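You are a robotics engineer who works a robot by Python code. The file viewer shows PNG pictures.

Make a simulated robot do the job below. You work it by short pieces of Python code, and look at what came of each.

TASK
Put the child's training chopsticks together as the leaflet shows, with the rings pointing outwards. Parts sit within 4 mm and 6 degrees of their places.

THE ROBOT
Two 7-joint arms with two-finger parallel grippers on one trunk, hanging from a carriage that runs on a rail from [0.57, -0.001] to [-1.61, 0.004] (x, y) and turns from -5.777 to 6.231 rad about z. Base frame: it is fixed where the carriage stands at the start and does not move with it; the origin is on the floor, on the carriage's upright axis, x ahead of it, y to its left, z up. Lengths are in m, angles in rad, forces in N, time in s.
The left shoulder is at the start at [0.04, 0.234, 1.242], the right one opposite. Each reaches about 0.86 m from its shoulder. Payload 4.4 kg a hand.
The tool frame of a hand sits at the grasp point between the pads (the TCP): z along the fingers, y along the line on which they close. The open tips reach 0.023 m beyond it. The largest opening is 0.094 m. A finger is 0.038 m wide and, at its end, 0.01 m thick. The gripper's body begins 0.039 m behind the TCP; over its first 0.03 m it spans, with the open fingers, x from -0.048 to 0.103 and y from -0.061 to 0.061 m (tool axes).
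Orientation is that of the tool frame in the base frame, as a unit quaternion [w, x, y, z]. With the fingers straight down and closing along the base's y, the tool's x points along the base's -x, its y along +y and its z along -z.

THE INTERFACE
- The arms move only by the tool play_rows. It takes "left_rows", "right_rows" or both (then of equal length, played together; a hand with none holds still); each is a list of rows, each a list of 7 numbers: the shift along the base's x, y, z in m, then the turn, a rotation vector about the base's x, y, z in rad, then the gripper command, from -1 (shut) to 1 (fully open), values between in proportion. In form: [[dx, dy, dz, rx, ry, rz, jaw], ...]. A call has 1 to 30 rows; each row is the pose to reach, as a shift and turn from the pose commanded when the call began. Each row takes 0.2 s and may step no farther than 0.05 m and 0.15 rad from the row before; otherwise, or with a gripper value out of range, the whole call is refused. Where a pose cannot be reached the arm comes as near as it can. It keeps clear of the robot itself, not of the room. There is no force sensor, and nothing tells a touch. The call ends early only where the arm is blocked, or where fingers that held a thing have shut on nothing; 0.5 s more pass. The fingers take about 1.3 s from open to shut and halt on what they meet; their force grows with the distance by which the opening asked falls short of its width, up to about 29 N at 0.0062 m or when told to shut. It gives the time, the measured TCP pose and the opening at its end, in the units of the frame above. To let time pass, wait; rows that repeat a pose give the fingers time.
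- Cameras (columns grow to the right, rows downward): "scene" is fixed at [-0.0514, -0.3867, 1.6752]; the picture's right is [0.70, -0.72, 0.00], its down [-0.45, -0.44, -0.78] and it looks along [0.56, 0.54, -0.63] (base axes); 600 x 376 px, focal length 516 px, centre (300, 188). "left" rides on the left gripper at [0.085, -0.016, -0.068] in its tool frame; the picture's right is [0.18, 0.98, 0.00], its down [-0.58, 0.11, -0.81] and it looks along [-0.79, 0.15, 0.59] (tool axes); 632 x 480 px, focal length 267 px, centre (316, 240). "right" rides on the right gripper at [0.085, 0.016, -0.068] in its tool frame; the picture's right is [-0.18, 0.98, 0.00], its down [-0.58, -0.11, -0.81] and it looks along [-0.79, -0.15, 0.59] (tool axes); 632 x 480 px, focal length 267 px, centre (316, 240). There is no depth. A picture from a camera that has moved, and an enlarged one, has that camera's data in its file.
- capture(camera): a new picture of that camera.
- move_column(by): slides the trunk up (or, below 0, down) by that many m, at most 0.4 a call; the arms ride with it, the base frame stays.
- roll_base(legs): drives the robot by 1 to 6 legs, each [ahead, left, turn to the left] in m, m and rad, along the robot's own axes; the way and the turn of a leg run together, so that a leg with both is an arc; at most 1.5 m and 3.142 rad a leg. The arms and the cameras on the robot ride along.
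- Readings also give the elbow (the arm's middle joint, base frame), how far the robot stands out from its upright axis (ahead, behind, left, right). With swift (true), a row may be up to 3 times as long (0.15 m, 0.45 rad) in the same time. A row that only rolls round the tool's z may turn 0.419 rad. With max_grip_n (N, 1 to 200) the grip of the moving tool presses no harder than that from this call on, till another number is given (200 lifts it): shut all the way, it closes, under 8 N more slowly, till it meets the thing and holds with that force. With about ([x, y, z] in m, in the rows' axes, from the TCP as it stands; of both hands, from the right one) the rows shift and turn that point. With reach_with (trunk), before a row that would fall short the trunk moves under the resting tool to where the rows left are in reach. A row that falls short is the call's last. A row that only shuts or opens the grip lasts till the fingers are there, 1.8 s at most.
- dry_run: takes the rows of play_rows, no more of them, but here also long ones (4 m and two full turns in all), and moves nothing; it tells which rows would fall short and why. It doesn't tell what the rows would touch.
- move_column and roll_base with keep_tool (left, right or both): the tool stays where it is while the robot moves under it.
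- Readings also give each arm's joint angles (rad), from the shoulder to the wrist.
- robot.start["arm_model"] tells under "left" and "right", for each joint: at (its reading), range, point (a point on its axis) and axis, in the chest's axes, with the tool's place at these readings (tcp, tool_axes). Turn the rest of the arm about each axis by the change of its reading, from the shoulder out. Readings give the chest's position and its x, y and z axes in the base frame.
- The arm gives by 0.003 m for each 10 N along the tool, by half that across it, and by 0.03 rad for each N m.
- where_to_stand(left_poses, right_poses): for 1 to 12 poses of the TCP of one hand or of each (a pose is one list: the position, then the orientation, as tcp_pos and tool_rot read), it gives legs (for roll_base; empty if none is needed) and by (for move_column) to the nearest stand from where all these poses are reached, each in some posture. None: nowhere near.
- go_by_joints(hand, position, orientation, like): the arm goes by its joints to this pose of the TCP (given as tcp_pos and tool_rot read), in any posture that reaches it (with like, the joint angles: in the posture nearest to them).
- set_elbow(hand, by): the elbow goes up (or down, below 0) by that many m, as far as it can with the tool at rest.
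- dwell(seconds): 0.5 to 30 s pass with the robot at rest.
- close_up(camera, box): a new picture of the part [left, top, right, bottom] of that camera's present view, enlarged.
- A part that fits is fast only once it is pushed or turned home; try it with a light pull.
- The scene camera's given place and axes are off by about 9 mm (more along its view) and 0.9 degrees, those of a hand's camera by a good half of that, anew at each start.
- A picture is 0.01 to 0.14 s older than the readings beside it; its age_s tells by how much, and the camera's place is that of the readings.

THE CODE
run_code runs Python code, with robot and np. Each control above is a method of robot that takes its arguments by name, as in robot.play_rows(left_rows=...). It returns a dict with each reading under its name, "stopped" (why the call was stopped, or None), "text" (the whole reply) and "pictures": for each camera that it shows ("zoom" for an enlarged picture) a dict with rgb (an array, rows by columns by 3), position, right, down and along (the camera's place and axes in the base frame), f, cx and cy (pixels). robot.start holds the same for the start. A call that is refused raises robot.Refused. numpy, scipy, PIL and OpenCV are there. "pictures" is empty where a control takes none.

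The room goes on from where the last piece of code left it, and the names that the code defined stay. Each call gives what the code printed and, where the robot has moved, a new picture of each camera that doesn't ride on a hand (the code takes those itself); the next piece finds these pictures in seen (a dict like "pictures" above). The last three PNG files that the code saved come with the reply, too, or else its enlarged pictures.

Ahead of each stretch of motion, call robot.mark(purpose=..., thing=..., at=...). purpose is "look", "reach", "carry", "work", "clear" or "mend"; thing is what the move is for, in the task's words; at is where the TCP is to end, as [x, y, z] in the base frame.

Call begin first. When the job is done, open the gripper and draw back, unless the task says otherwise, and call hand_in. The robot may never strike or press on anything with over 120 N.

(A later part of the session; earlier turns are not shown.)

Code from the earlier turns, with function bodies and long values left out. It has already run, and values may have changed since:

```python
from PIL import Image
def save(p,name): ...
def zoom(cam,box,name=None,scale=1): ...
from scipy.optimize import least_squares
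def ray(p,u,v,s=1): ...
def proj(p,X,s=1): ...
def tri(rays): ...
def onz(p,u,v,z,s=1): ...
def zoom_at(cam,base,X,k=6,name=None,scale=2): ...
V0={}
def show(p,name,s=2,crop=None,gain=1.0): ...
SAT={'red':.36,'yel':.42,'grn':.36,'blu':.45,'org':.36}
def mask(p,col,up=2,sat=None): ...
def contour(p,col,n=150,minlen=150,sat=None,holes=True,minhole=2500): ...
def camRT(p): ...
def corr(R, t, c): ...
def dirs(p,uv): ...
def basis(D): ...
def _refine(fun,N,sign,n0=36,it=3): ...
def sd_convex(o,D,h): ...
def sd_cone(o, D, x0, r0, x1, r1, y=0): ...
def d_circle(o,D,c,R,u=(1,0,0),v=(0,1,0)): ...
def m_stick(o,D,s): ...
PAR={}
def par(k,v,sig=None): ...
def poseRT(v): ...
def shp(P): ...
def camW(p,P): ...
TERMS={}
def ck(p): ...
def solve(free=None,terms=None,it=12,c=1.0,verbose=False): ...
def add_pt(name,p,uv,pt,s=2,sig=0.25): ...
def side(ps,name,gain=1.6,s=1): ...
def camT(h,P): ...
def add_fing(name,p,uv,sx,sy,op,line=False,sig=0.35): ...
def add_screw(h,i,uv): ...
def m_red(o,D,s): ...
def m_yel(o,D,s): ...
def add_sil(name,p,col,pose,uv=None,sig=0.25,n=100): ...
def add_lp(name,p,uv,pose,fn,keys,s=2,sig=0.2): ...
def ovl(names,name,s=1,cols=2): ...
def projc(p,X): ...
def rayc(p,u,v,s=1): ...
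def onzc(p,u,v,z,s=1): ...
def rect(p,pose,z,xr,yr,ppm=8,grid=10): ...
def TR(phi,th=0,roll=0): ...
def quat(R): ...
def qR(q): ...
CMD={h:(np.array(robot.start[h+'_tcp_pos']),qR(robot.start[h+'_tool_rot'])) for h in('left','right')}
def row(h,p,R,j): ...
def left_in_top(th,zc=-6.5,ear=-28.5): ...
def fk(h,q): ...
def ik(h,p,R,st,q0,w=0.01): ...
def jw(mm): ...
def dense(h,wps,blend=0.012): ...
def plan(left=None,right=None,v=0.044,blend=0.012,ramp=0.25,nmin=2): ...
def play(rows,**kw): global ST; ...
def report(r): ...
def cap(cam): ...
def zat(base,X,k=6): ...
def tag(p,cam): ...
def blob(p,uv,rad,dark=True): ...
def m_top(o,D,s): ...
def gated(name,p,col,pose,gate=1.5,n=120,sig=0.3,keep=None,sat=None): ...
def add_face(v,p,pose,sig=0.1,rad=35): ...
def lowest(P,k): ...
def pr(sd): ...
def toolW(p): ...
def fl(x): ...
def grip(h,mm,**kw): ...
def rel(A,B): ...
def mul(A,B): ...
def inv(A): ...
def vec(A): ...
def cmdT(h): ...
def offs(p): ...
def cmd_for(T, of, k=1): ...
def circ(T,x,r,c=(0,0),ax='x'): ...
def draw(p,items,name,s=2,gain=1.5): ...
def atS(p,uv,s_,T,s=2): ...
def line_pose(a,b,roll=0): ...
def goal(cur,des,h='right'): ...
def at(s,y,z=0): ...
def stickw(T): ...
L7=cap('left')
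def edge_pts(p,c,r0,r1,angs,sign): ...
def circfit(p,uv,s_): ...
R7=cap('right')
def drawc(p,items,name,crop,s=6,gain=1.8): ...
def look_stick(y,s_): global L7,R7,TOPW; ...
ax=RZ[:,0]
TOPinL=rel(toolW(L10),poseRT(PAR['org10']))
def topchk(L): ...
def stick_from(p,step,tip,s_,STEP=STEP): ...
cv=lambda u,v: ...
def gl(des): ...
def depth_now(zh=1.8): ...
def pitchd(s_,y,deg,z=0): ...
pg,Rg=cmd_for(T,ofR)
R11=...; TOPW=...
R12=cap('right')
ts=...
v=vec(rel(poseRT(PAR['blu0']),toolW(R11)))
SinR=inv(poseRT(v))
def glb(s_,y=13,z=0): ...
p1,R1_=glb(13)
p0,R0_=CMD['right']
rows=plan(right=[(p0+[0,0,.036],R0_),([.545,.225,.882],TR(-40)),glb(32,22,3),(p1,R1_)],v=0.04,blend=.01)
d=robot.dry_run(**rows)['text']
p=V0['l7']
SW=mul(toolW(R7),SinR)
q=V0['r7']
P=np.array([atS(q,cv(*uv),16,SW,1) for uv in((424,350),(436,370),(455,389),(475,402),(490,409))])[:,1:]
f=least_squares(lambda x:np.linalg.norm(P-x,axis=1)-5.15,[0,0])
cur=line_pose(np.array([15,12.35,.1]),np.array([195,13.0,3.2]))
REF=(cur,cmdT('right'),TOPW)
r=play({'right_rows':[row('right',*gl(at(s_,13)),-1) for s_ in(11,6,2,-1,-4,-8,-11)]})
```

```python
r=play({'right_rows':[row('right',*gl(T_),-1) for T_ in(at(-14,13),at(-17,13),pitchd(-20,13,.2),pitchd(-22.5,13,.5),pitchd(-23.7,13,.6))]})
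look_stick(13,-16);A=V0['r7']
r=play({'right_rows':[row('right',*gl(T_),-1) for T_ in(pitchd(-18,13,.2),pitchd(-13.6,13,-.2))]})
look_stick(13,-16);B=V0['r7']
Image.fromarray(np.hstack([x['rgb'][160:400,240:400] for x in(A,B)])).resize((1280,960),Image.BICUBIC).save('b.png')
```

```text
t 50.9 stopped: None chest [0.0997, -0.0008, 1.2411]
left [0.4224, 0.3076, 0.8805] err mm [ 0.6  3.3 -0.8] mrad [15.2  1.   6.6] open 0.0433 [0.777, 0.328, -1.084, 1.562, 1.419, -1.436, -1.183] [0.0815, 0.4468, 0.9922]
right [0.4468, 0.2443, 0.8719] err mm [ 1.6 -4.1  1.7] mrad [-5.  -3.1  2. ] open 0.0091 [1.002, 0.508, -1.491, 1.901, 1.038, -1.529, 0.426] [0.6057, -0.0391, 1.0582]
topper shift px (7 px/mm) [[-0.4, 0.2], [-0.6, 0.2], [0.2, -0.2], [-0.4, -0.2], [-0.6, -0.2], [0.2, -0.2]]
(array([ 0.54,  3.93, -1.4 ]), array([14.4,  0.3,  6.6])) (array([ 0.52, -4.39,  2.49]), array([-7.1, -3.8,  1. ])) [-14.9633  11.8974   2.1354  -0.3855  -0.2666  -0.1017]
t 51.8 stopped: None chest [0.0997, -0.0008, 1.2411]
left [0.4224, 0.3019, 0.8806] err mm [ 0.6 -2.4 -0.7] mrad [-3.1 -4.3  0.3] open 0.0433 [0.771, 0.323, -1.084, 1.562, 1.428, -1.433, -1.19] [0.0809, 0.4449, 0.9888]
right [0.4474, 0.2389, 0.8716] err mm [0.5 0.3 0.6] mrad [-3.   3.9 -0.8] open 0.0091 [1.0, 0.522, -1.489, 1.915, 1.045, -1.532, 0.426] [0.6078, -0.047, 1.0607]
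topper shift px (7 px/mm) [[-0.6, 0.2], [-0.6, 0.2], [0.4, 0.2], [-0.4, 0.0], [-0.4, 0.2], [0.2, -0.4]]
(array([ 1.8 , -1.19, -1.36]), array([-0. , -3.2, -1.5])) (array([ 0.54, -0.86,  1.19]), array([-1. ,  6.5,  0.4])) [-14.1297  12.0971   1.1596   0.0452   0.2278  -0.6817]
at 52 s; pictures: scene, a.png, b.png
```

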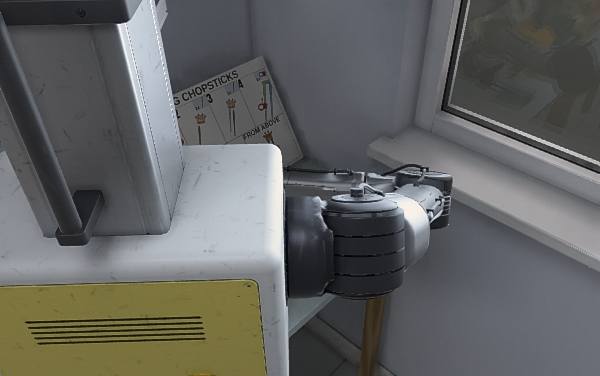

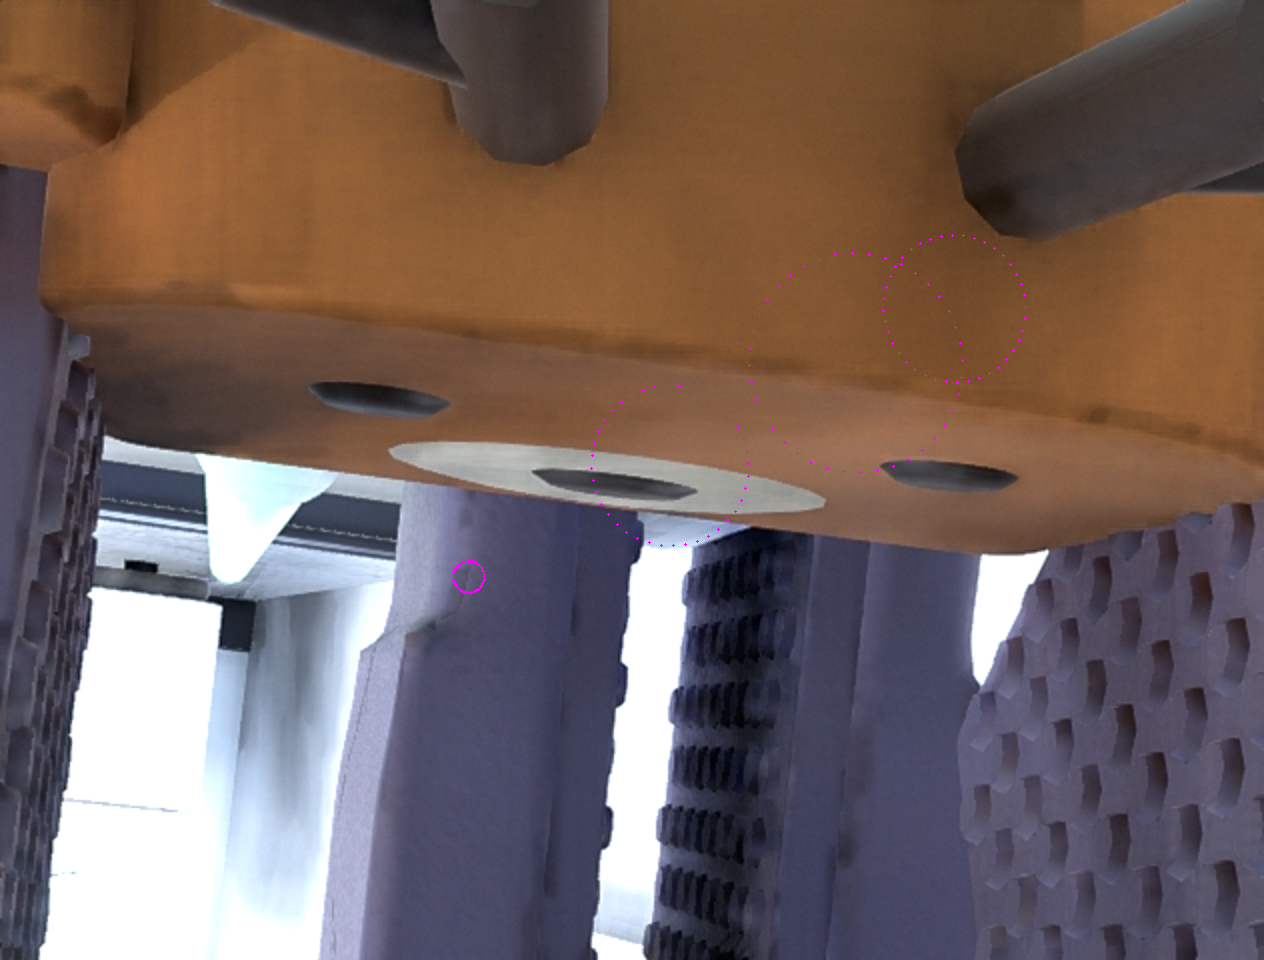

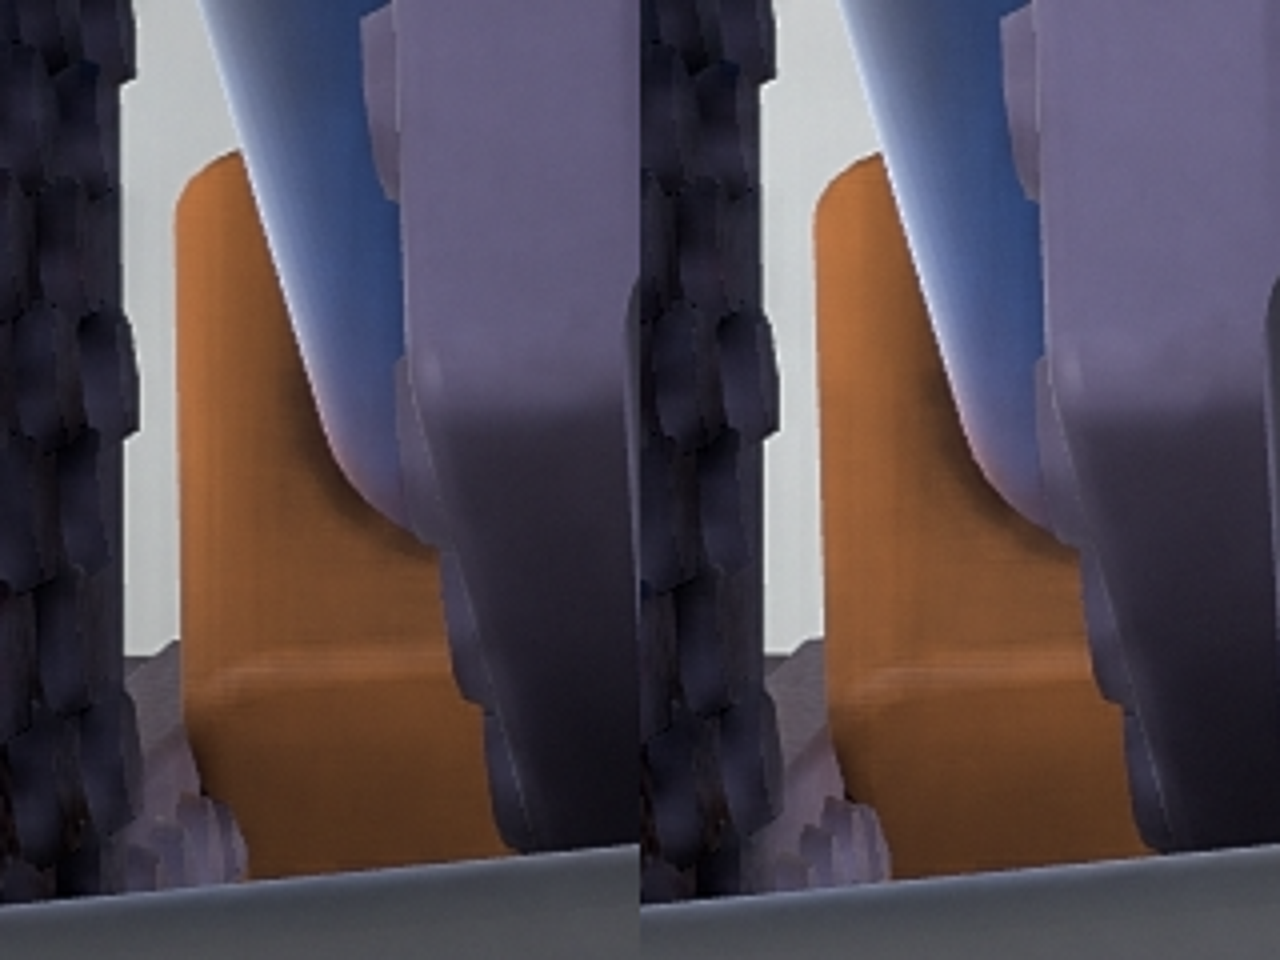

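```python
def ring_grasp(k,front,zt):
    Ro,to=poseRT(PAR[k]);s=shp(PAR);sg=1 if k[0]=='r' else -1
    phi=PAR[k][3]-sg*3.55;e=np.array([np.cos(np.radians(phi)),np.sin(np.radians(phi)),0]);n=sg*np.array([-e[1],e[0],0]);nl=Ro.T@n
    hi=max(x*nl[0]+r_*np.hypot(nl[1],nl[2]) for x,r_ in((-8,7.5),(8,6.5)));c=np.array([2,-sg*17.5,0]);lo=c@nl-10.95*np.hypot(nl[0],nl[1])-2
    p=to+n*(hi+lo)/2+e*(front+19);p[2]=800+23+zt;print('width',hi-lo,'loop contact at',(Ro@c)@e)
    return TR(phi),p
pN,RN=gl(at(-16.3,13))
robot.mark(purpose='clear',thing='blue chopstick',at=fl(pN+ax*.01+[0,0,.035]))
r=play({'right_rows':[row('right',pN,RN,-1),row('right',pN,RN,jw(16))]})
T=ring_grasp('red0',-9,0.6);ofR=(np.array([.6,-.3,1.8]),np.array([-1,2,0]));pg,Rg=cmd_for(T,ofR)
robot.mark(purpose='reach',thing='red ring',at=fl(pg))
rows=plan(right=[(pN+ax*.012+[0,0,.042],RN,jw(16)),(pg+[-.01,0,.06],Rg,jw(50)),(pg+[0,0,.028],Rg),(pg+[0,0,.002],Rg)],v=0.034,blend=0.008)
rows['right_rows'].append(row('right',pg,Rg,jw(50)))
print(np.array(rows['right_rows'])[:,[0,1,2,6]])
d=robot.dry_run(**rows)['text'];print(d,len(rows['right_rows']))
```

```text
t 52.7 stopped: None chest [0.0997, -0.0008, 1.2411]
left [0.4233, 0.3027, 0.8802] err mm [ 1.5 -1.6 -1.1] mrad [ 0.8 -3.5 -2.7] open 0.0433 [0.773, 0.323, -1.084, 1.562, 1.426, -1.433, -1.19] [0.0809, 0.4449, 0.9888]
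right [0.4475, 0.241, 0.872] err mm [ 1.  -0.2  1.2] mrad [-2.1  2.3 -0.8] open 0.0161 [1.002, 0.515, -1.489, 1.909, 1.044, -1.534, 0.426] [0.6108, -0.0416, 1.0584]
width 36.90302230097652 loop contact at 2.8765081409622106
[[ 0.0003 -0.0016  0.0055 -0.6596]
 [ 0.0011 -0.0062  0.0221 -0.6596]
 [ 0.0105 -0.0133  0.0397 -0.6225]
 [ 0.0404 -0.0191  0.0342 -0.4782]
 [ 0.0709 -0.0249  0.028  -0.3339]
 [ 0.1014 -0.0307  0.0219 -0.1896]
 [ 0.1319 -0.0366  0.0157 -0.0453]
 [ 0.1568 -0.0408  0.0031  0.0638]
 [ 0.1644 -0.041  -0.0241  0.0638]
 [ 0.165  -0.041  -0.0412  0.0638]
 [ 0.165  -0.041  -0.047   0.0638]
 [ 0.165  -0.041  -0.049   0.0638]]
every row is in reach 12
at 53 s; pictures: scene
```

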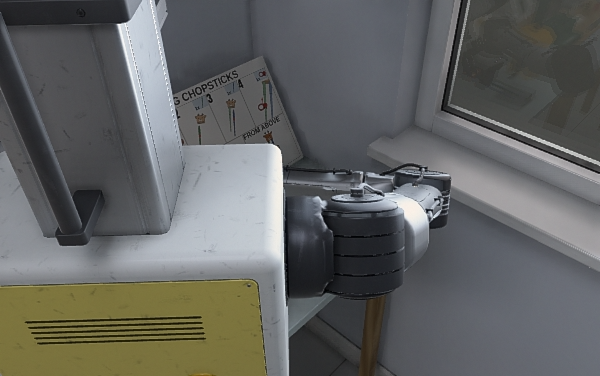

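```python
r=play(rows)
def ringw(T,col):
    c=[(2,-17.5)] if col=='red' else [(2,17.5),(24,17.5)]
    return np.vstack([circ(T,-8,7.5),circ(T,8,6.5),circ(T,-8,4.2),circ(T,8,4.2)]+[circ(T,x,10.95,(y,0),'z') for x,y in c])
L13=cap('left');R13=cap('right');topchk(L13);TOPW=mul(toolW(L13),TOPinL)
V0['l13_t']=zat(L13,TOPW[1]+TOPW[0]@[160,0,0],6);V0['l13_r']=zat(L13,PAR['red0'][:3]+[-10,0,5],6);V0['r13_r']=zat(R13,PAR['red0'][:3]+[-10,-4,0],3)
draw(V0['r13_r'],[(ringw(poseRT(PAR['red0']),'red'),(255,255,0))],'a.png',1.7);side([V0['l13_t'],V0['l13_r']],'b.png',1.4);side([L13,R13],'c.png',1.4)
```

```text
t 55.4 stopped: None chest [0.0997, -0.0007, 1.2416]
left [0.4233, 0.3027, 0.8802] err mm [ 1.5 -1.6 -1.1] mrad [ 0.8 -3.5 -2.7] open 0.0433 [0.771, 0.323, -1.084, 1.56, 1.426, -1.433, -1.19] [0.0809, 0.4449, 0.9888]
right [0.612, 0.1994, 0.8238] err mm [ 0.5 -0.9  2. ] mrad [-0.2  6.4 -6.6] open 0.0502 [0.991, 0.719, -1.461, 1.616, 1.122, -1.318, -0.14] [0.6327, -0.1127, 1.0777]
topper shift px (7 px/mm) [[0.4, 0.4], [0.2, -0.2], [0.2, 0.4], [-0.8, 0.4], [-0.4, 0.2], [0.4, 0.0]]
at 55 s; pictures: scene, a.png, b.png, c.png
```

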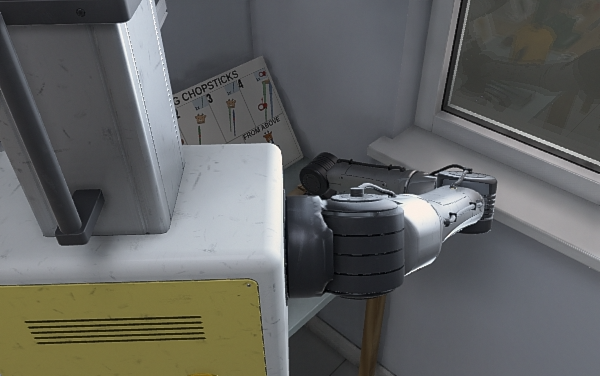

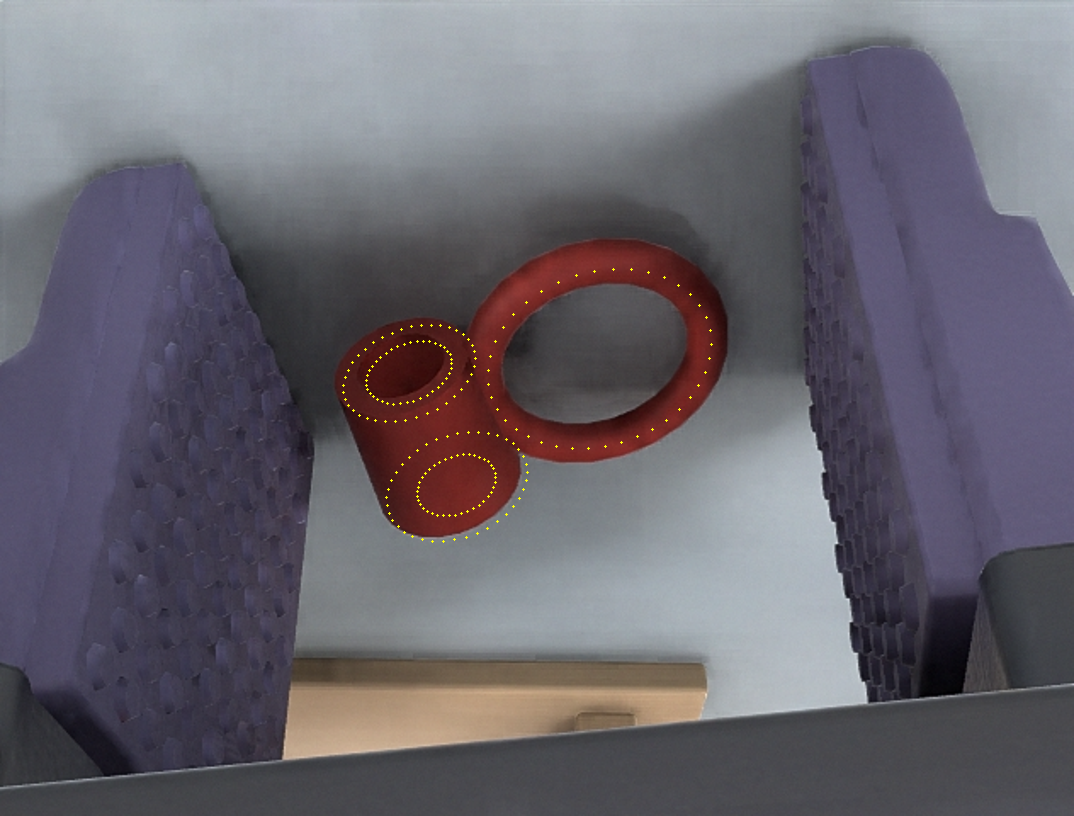

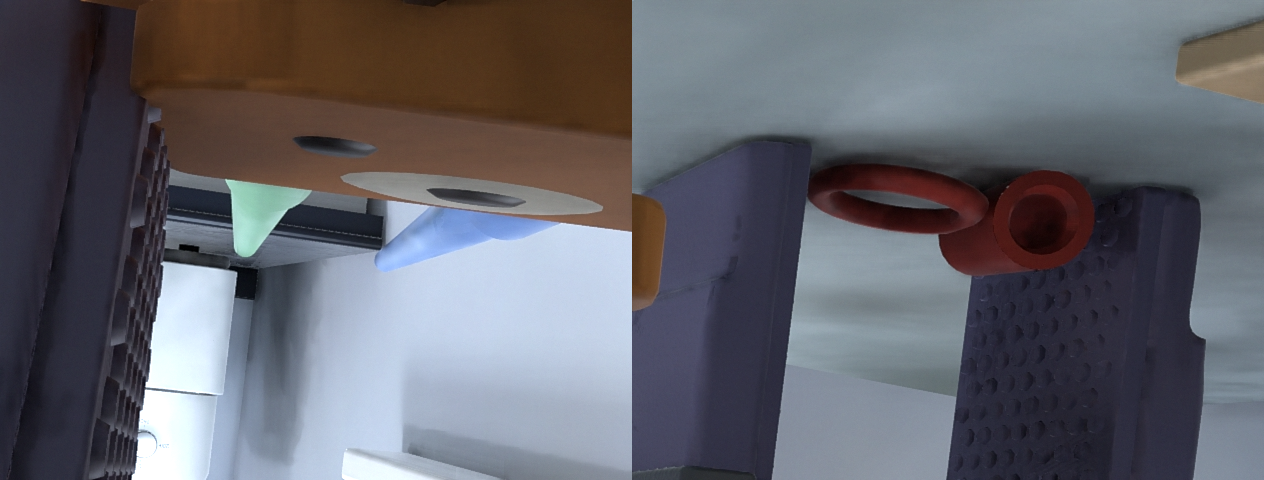

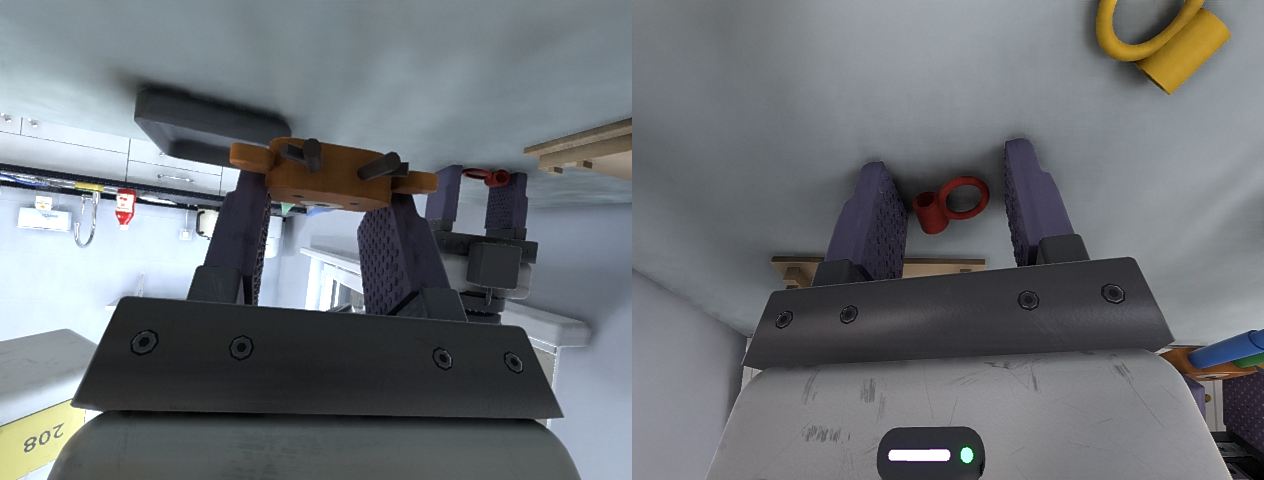

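```python
V0['r13_y']=zat(R13,(530,55),4)
def add_fx(name,pl_,pr_,uv,X,sig=.3,s=1):
    d=dirs(pl_,(np.array(uv,float)+.5)/s-.5)[0];e1,e2=basis(d[None]);E=np.vstack([e1,e2])
    def f(P):
        R,t=camW(pr_,P);Rc,tc=camT('right',P);W=R@Rc.T@(np.array(X)-tc)+t;Rl,tl=camW(pl_,P);return E@(Rl.T@(W-tl))/sig
    TERMS[name]=(f,ck(pl_)+ck(pr_));return name
ts=[gated('r13red',V0['r13_r'],'red','red0',gate=3),gated('r13yel',V0['r13_y'],'yel','yel0',gate=4),gated('l13red',V0['l13_r'],'red','red0',gate=5)]
fr=[R13['nz'],L13['nz'],'br13red','br13yel','bl13red']
pr(solve(free=fr,terms=ts,it=8,c=.5))
def tips(R,op):
    T=toolW(R);print('tip corner heights',np.array([(T[0]@[x,y,23]+T[1])[2]-PAR['tab'][0] for x in(-19,19) for y in(-op/2,op/2)]).round(2))
tips(R13,50);T=toolW(R13);print([projc(V0['l13_r'],T[0]@[-18.7,y,23]+T[1]) for y in(25.7,-25.7)])
ts+=[add_fx('fx13a',V0['l13_r'],R13,(179,143),[-18.7,25.7,23]),add_fx('fx13b',V0['l13_r'],R13,(505,186),[-18.7,-25.7,23],.5)]
pr(solve(free=fr,terms=ts,it=5,c=.5));tips(R13,50);print(vec(rel(poseRT(PAR['red0']),toolW(R13))),offs(R13))
TOPW=mul(toolW(L13),TOPinL);TIPG=atS(V0['l13_t'],(244,247),164,TOPW,1);TIPB=atS(V0['l13_t'],(384.5,262),164,TOPW,1);print(TIPG,TIPB,vec(TOPW))
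```

```text
nzr40 [ 0.57  0.26  1.89 -0.98  0.06 -0.73] [0.17 0.17 0.09 1.27 1.19 0.99]
nzl39 [-0.79 -0.65  0.33  0.65 -1.15 -0.73] [0.48 0.39 0.56 1.27 1.26 1.34]
tip corner heights [0.74 0.88 0.64 0.78]
[array([180.2429, 146.6603]), array([510.2651, 187.2686])]
nzr40 [ 0.59  0.26  1.92 -0.89  0.08 -0.79] [0.17 0.17 0.09 1.26 1.19 0.99]
nzl39 [-0.72 -0.65  0.39  0.69 -1.16 -0.72] [0.47 0.39 0.56 1.27 1.25 1.33]
tip corner heights [0.71 0.85 0.63 0.76]
[  8.8057  -9.3216  19.3144  -3.2621  -4.0746 170.4568] (array([ 0.47, -1.01,  1.83]), array([ 0.4,  5.3, -5.9]))
[164.     -12.8758   2.1391] [164.      12.4459   1.6941] [426.2709 282.7511 857.6957 -80.1944   0.0105  -0.0991]
at 55 s; pictures: 236_zoom.png
```

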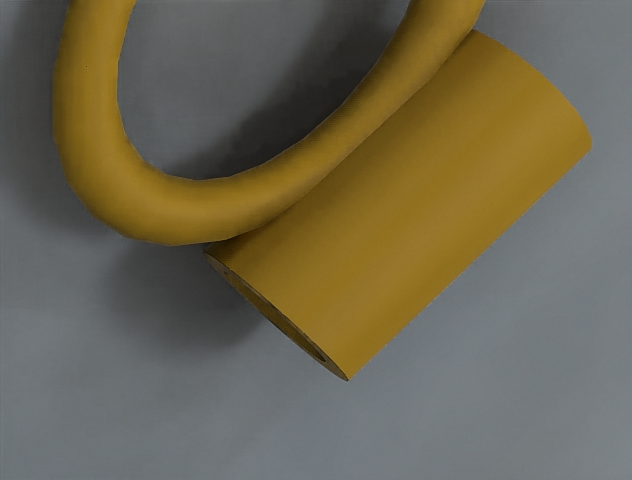

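```python
r=play({'right_rows':[[0,0,-.0008,0,0,0,jw(44)],[0,0,-.0008,0,0,0,-1]]},max_grip_n=20)
def ringfit(col,name,T0,L=None,sig=(3,3,3,5,5,5),k=3,lred=None):
    R=cap('right');par(name,vec(T0(R) if callable(T0) else T0),sig);T=poseRT(PAR[name]);c=T[1]+T[0]@([1,-11,0] if col=='red' else [12,11,0])
    p=V0[name+'r']=zat(R,c,k);ts=[gated(name+'r',p,col,name,gate=4,n=200)];fr=[name,'b'+name+'r']
    solve(free=fr,terms=ts,it=8,c=.5);gated(name+'r',p,col,name,gate=.35,n=200)
    sd=solve(free=fr,terms=ts,it=5,c=.4);print(name,PAR[name].round(2),sd[name].round(2),PAR['b'+name+'r'])
    X=rel(toolW(R),poseRT(PAR[name]));print('tool in ring',vec(inv(X)).round(2));return R,X
R14,RinR=ringfit('red','red1',poseRT(PAR['red0']))
L14=cap('left');V0['l14_r']=zat(L14,PAR['red0'][:3]+[-10,0,5],6)
ovl(['red1r'],'a.png',1.5);show(V0['l14_r'],'b.png',2,gain=1.6)
```

```text
t 56.7 stopped: None chest [0.0999, -0.0006, 1.2416]
left [0.4235, 0.3029, 0.8802] err mm [ 1.7 -1.4 -1.1] mrad [ 0.8 -3.5 -2.7] open 0.0433 [0.771, 0.323, -1.084, 1.56, 1.426, -1.433, -1.19] [0.0809, 0.4449, 0.9888]
right [0.6119, 0.1994, 0.8236] err mm [ 0.4 -0.9  2.6] mrad [-1.  2.  5.] open 0.0358 [0.991, 0.717, -1.463, 1.618, 1.117, -1.319, -0.145] [0.6317, -0.1131, 1.0788]
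red1 [619.7  212.47 807.51 -69.82   3.97   9.64] [0.06 0.28 0.28 0.45 0.44 0.45] [0.0005]
tool in ring [  8.92  -9.02  19.39  -2.47  -4.4  170.53]
at 57 s; pictures: scene, a.png, b.png
```

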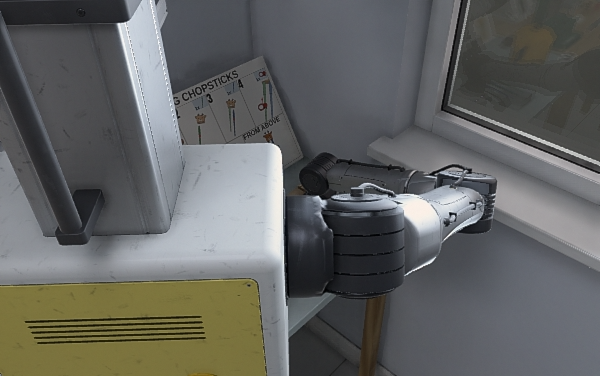

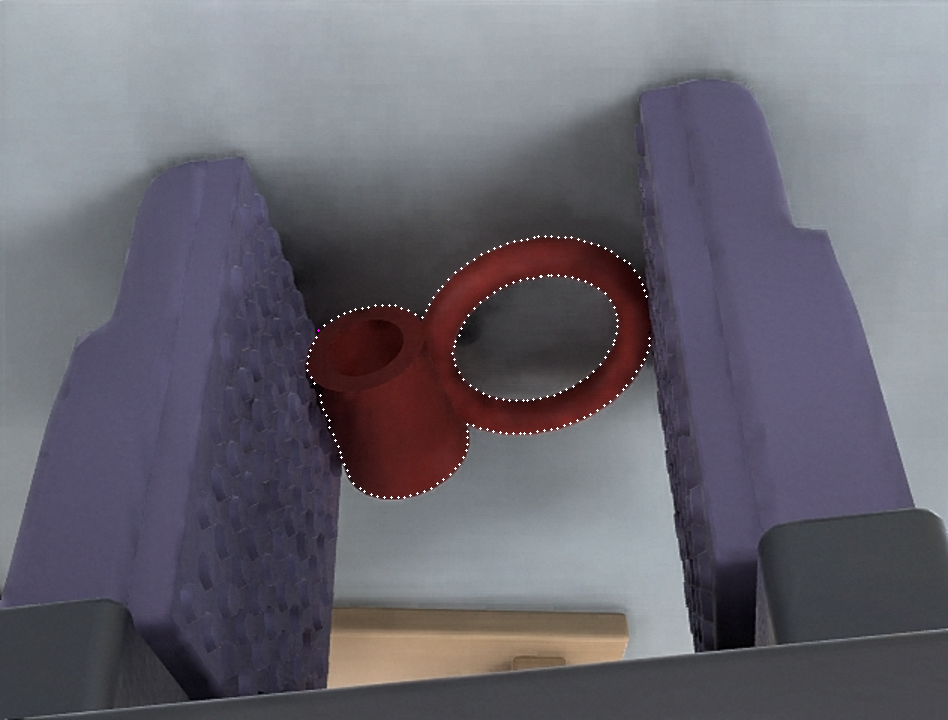

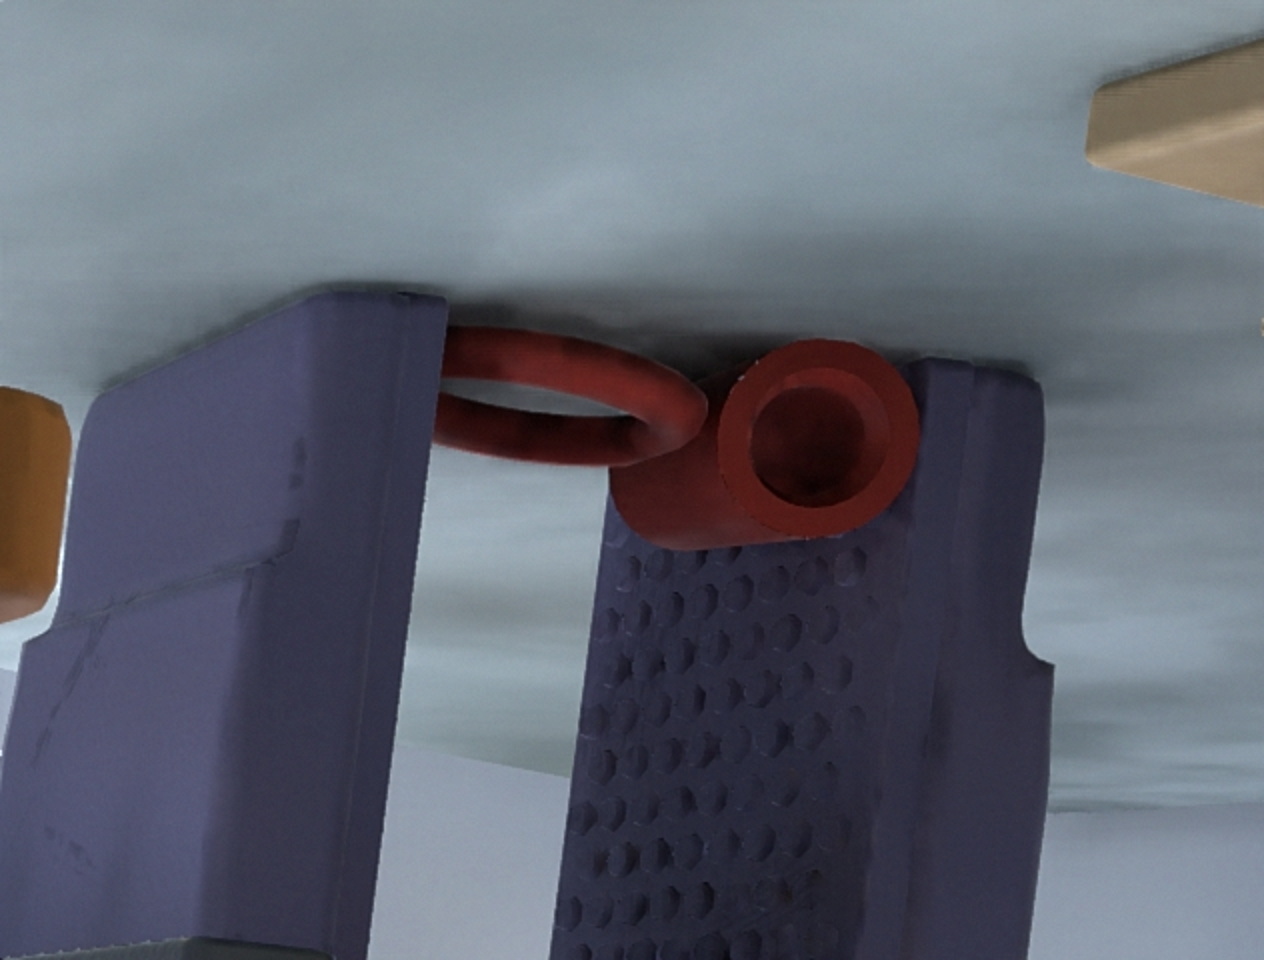

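```python
TOPN=poseRT(np.array([426.4,283.2,857.7,-80.15,0,-.05]))
AXG=line_pose(np.array([0,-13,0.]),TIPG);AXB=line_pose(np.array([0,13,0.]),TIPB)
ofR=(np.array([.5,-1,1.8]),np.array([0,2,0.]))
def ring_cmd(AX,s_,y=0,z=0): return cmd_for(mul(mul(mul(TOPN,AX),at(s_,y,z)),inv(RinR)),ofR)
p1,R1_=ring_cmd(AXG,182);p0,R0_=CMD['right']
robot.mark(purpose='carry',thing='red ring',at=fl(p1))
r=play({'right_rows':[[0,0,.004,0,0,0,-1],[0,0,.014,0,0,0,-1]]})
old=RinR;R15,X=ringfit('red','red2',lambda R:mul(toolW(R),RinR))
if r['right_opening']>.035 and np.abs(vec(rel(old,X))).max()<1.5:
    rows=plan(right=[(p0+[-.02,-.025,.04],R0_),ring_cmd(AXG,200,70),ring_cmd(AXG,196,4),(p1,R1_)],v=0.032,blend=.007)
    d=robot.dry_run(**rows)['text'];print(d,len(rows['right_rows']))
    if 'every row' in d:
        r=play(rows);R16,X=ringfit('red','red3',lambda R:mul(toolW(R),RinR))
        L16=cap('left');TOPW=mul(toolW(L16),TOPinL);V0['l16']=zat(L16,TOPW[1]+TOPW[0]@[174,-13,2],6)
        draw(V0['l16'],[(ringw(mul(mul(TOPW,AXG),at(182,0)),'red'),(255,255,0))],'a.png');show(zat(R16,(335,205),2.5),'b.png',1.6,gain=1.4)
```

```text
t 57.6 stopped: None chest [0.0997, -0.0007, 1.2416]
left [0.4233, 0.3027, 0.8802] err mm [ 1.5 -1.6 -1.1] mrad [ 0.8 -3.5 -2.7] open 0.0433 [0.771, 0.323, -1.084, 1.56, 1.426, -1.433, -1.19] [0.0809, 0.4449, 0.9888]
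right [0.6123, 0.1994, 0.8354] err mm [ 0.8 -0.9  0.4] mrad [0.6 0.8 5. ] open 0.0357 [1.005, 0.73, -1.454, 1.646, 1.127, -1.344, -0.136] [0.6333, -0.1172, 1.0843]
red2 [619.69 212.28 820.2  -69.72   3.88   9.65] [0.07 0.3  0.3  0.43 0.45 0.44] [-0.0559]
tool in ring [  8.67  -9.15  19.04  -2.68  -4.27 170.67]
every row is in reach 11
t 60.3 stopped: None chest [0.0997, -0.0008, 1.2416]
left [0.4232, 0.3025, 0.8801] err mm [ 1.4 -1.8 -1.2] mrad [ 0.8 -3.5 -2.7] open 0.0433 [0.771, 0.323, -1.084, 1.56, 1.426, -1.433, -1.19] [0.0809, 0.4449, 0.9888]
right [0.4368, 0.0912, 0.8792] err mm [-0.2 -1.4  1.4] mrad [1.  4.2 1.4] open 0.0357 [0.904, 0.85, -1.501, 2.25, 1.147, -1.508, 0.485] [0.63, -0.1708, 1.0745]
red3 [443.87 100.62 859.81 -79.79  -0.73  -0.33] [0.06 0.26 0.31 0.44 0.43 0.45] [-0.0099]
tool in ring [  8.87  -9.2   19.27  -2.86  -4.31 170.78]
at 60 s; pictures: scene, a.png, b.png
```

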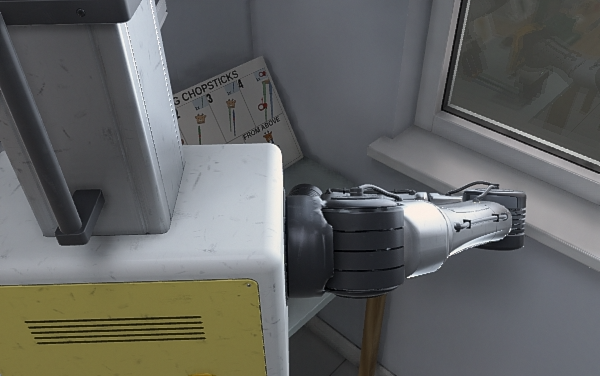

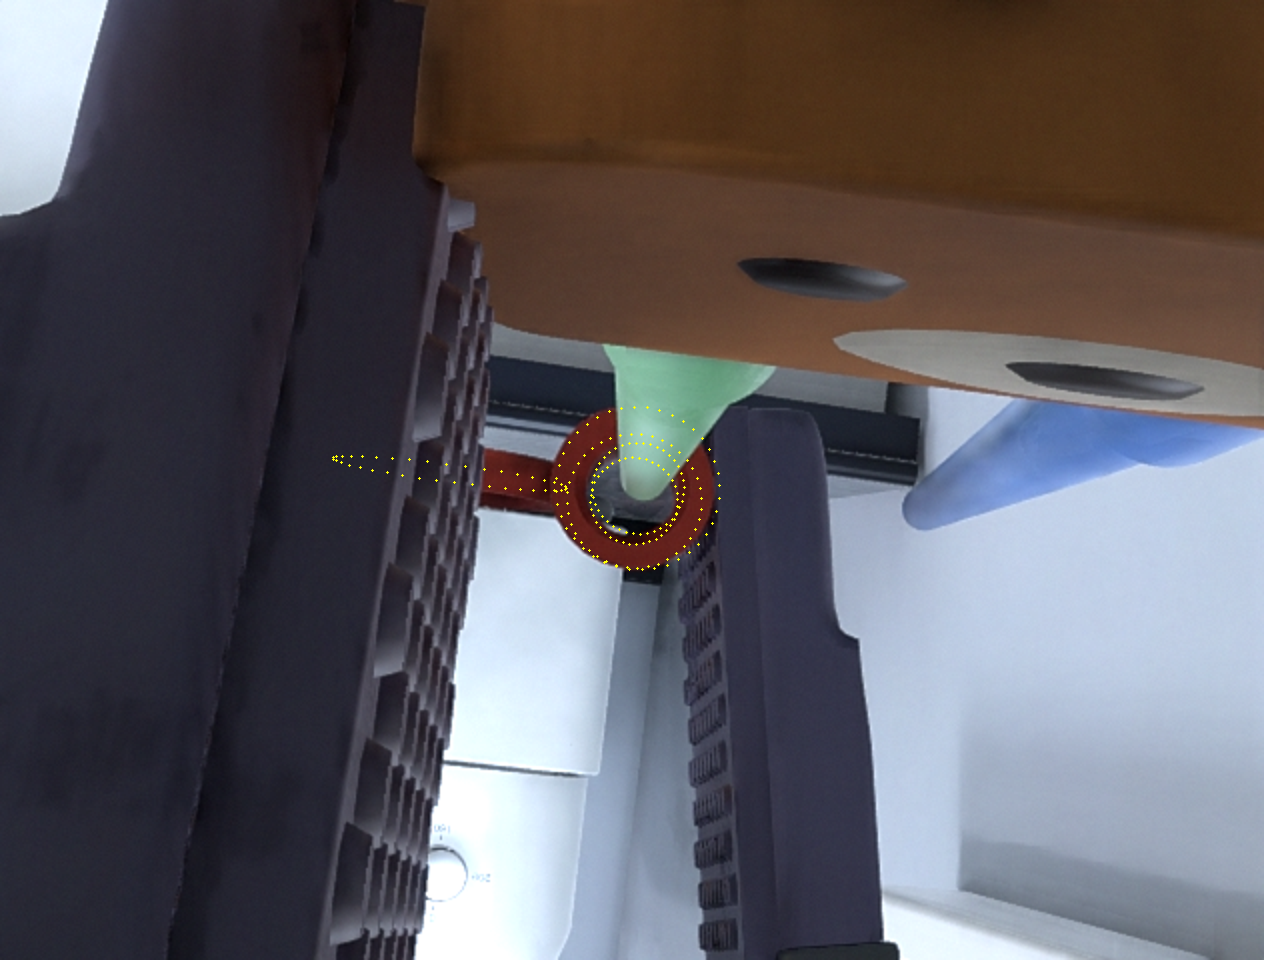

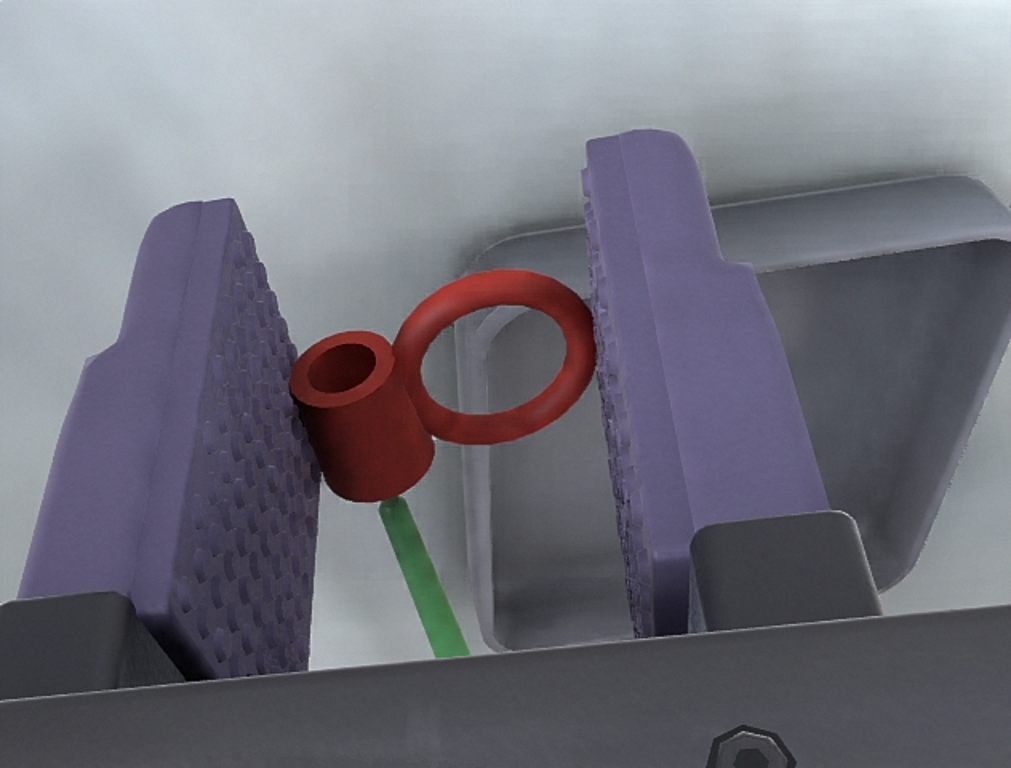

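```python
q=zat(R16,(335,205),2.5);T=poseRT(PAR['red3']);o,d=rayc(q,392,506,1.6);o=T[0].T@(o-T[1]);d=T[0].T@d;X_=o-d*o[2]/d[2];print('tip in ring frame',X_)
ds=(164-X_[0])-182;print(ds)
rc=lambda s_,y=0,z=0:ring_cmd(AXG,s_-ds,y+.4,z)
robot.mark(purpose='work',thing='red ring onto the green chopstick',at=fl(rc(55.3)[0]))
r=play(plan(right=[rc(92)],v=0.012))
def look_ring(col,AX,s_,name):
    global TOPW,RR_,LL_
    RR_,X=ringfit(col,name,lambda R:mul(toolW(R),RinR),k=3 if col=='red' else 2.6)
    LL_=cap('left');topchk(LL_);TOPW=mul(toolW(LL_),TOPinL);T=mul(mul(TOPW,AX),at(s_,0));V0[name+'l']=zat(LL_,T[1],6)
    print(offs(LL_),offs(RR_),'kin',vec(rel(TOPW,poseRT(PAR[name]))).round(2))
    draw(V0[name+'l'],[(ringw(T,col),(255,255,0))]+[(stickw(mul(mul(TOPW,A),at(-16,0))),(255,0,255)) for A in(AXG,AXB)],'a.png');show(V0[name+'r'],'b.png',2,gain=1.4)
look_ring('red',AXG,92,'red4')
```

```text
tip in ring frame [-17.4614   0.8055  -0.    ]
-0.5386305250654289
t 62.5 stopped: None chest [0.0997, -0.0006, 1.2416]
left [0.4233, 0.3028, 0.8802] err mm [ 1.5 -1.5 -1.1] mrad [ 0.8 -3.5 -2.7] open 0.0433 [0.771, 0.323, -1.084, 1.56, 1.426, -1.433, -1.19] [0.0809, 0.4449, 0.9888]
right [0.4231, 0.1814, 0.8785] err mm [1.1 0.6 1.9] mrad [1.  4.2 1.4] open 0.0357 [0.955, 0.611, -1.471, 2.042, 1.196, -1.56, 0.499] [0.6151, -0.0821, 1.0551]
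red4 [430.55 188.94 859.49 -79.65  -0.42  -0.33] [0.06 0.26 0.31 0.46 0.46 0.46] [-0.037]
tool in ring [  8.78  -9.18  19.36  -2.84  -4.61 170.75]
topper shift px (7 px/mm) [[-0.8, -0.2], [-0.4, -0.4], [0.4, 0.4], [-0.6, 0.2], [-0.6, 0.0], [0.2, -0.2]]
(array([ 1.67, -0.36,  0.59]), array([ 0.5, -3.6, -0.9])) (array([ 1.17, -1.99,  2.33]), array([1.6, 3.3, 1.8])) kin [ 93.78 -12.78   1.18   0.47  -0.41  -0.27]
at 63 s; pictures: scene, a.png, b.png
```

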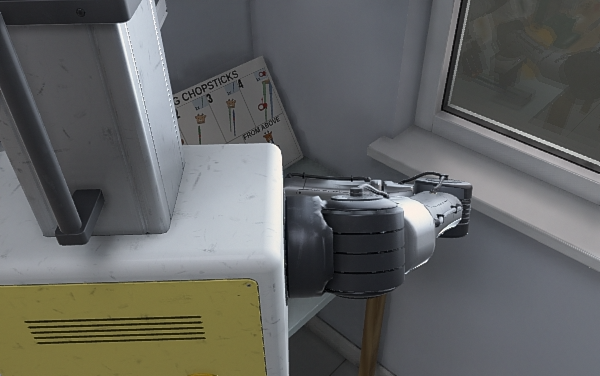

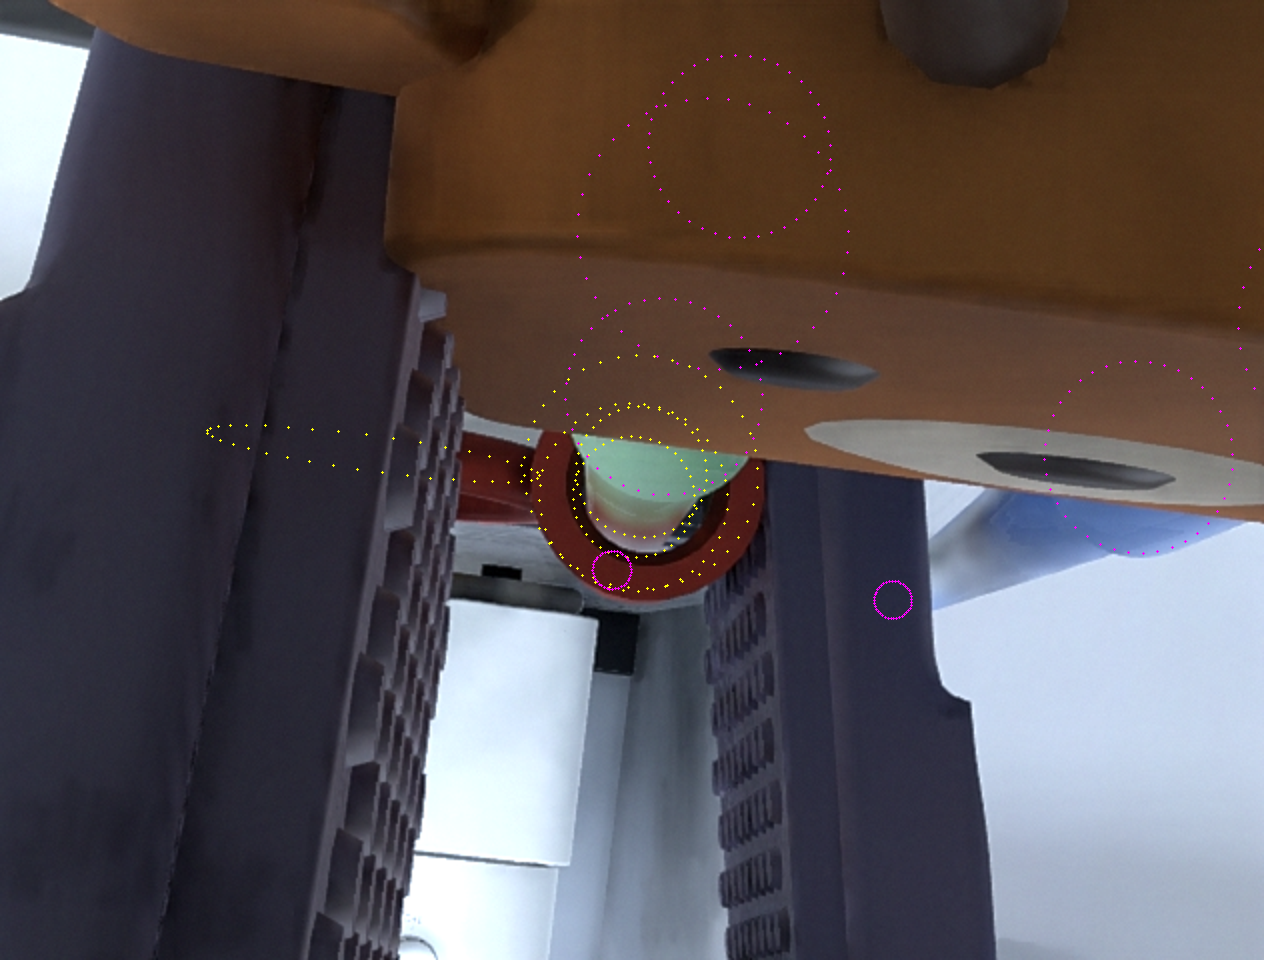

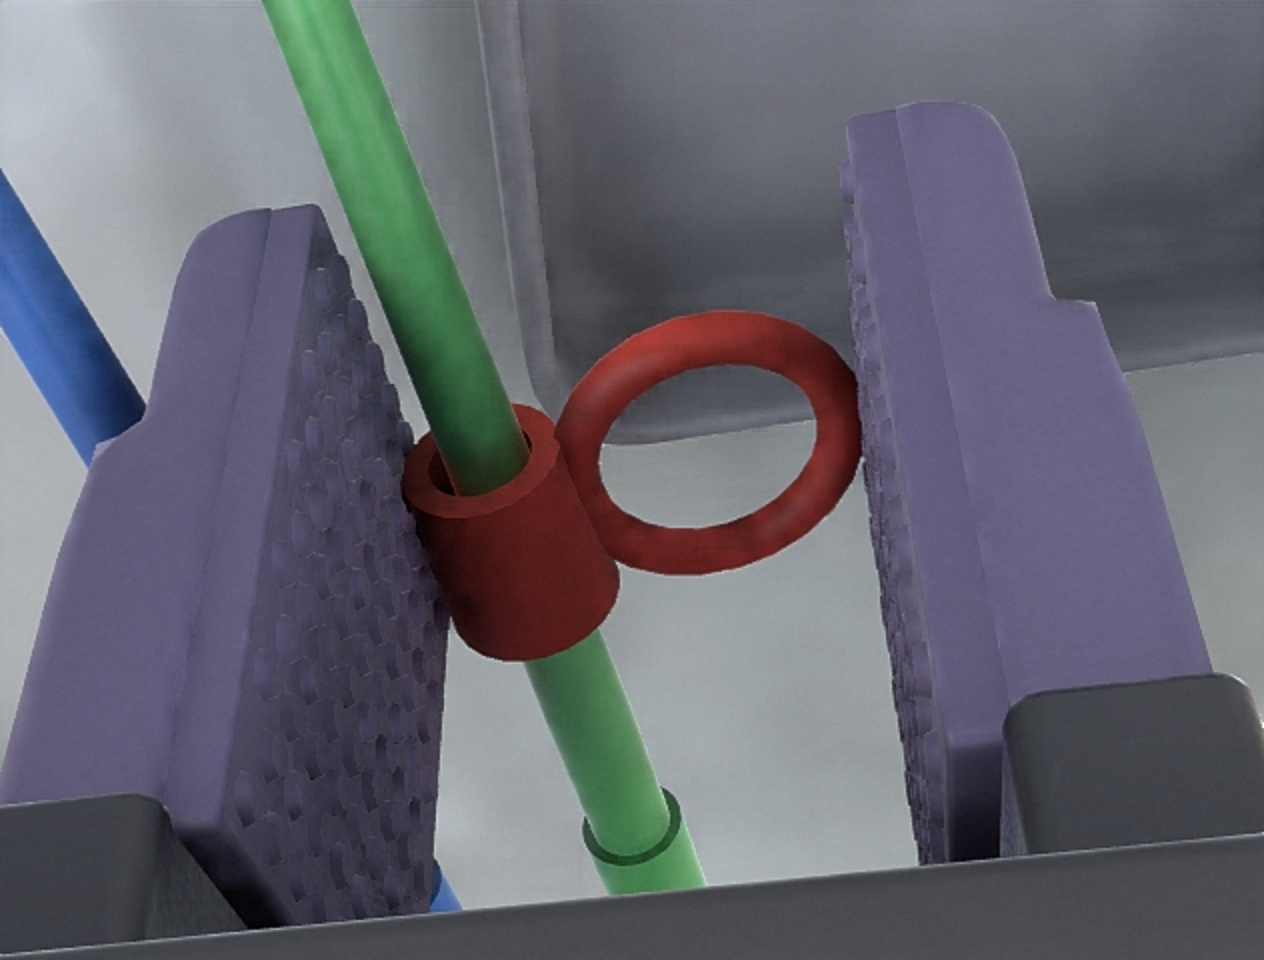

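```python
def inring(name,uv,s=2,z=0):
    T=poseRT(PAR[name]);o,d=rayc(V0[name+'r'],*uv,s);o=T[0].T@(o-T[1]);d=T[0].T@d;return o+d*(z-o[2])/d[2]
print(inring('red4',(631,825),z=-.6))
rc=lambda s_,y=0,z=0:ring_cmd(AXG,s_-ds,y-.25,z-.5)
r=play({'right_rows':[row('right',*rc(s_),-1) for s_ in(87,79,71,64,59,55.5)]})
look_ring('red',AXG,56,'red5')
```

```text
[-43.9528  -0.0238  -0.6   ]
t 64.2 stopped: None chest [0.0997, -0.0007, 1.2416]
left [0.423, 0.3032, 0.88] err mm [ 1.2 -1.1 -1.3] mrad [ 2.2 -3.8  0.4] open 0.0433 [0.773, 0.323, -1.084, 1.56, 1.426, -1.433, -1.19] [0.0819, 0.4473, 0.9916]
right [0.4148, 0.2157, 0.8766] err mm [-0.3 -0.9  0.9] mrad [-0.4  2.6  0.1] open 0.0357 [0.97, 0.52, -1.464, 1.943, 1.204, -1.573, 0.49] [0.6072, -0.0503, 1.0509]
red5 [422.46 224.44 857.54 -79.88  -0.38  -0.24] [0.06 0.27 0.31 0.44 0.43 0.44] [-0.0661]
tool in ring [  8.71  -9.13  19.29  -2.74  -4.68 170.66]
topper shift px (7 px/mm) [[-1.8, -0.4], [-0.6, -0.2], [0.4, 0.2], [-0.6, 0.2], [-0.4, 0.2], [0.2, -0.2]]
(array([ 0.67, -0.86, -0.57]), array([ 2.3, -4. , -0.8])) (array([-0.03, -2.25,  1.27]), array([ 1.1,  3.4, -0.6])) kin [ 57.14 -13.61   0.54   0.24  -0.47  -0.22]
at 64 s; pictures: scene, a.png, b.png
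```

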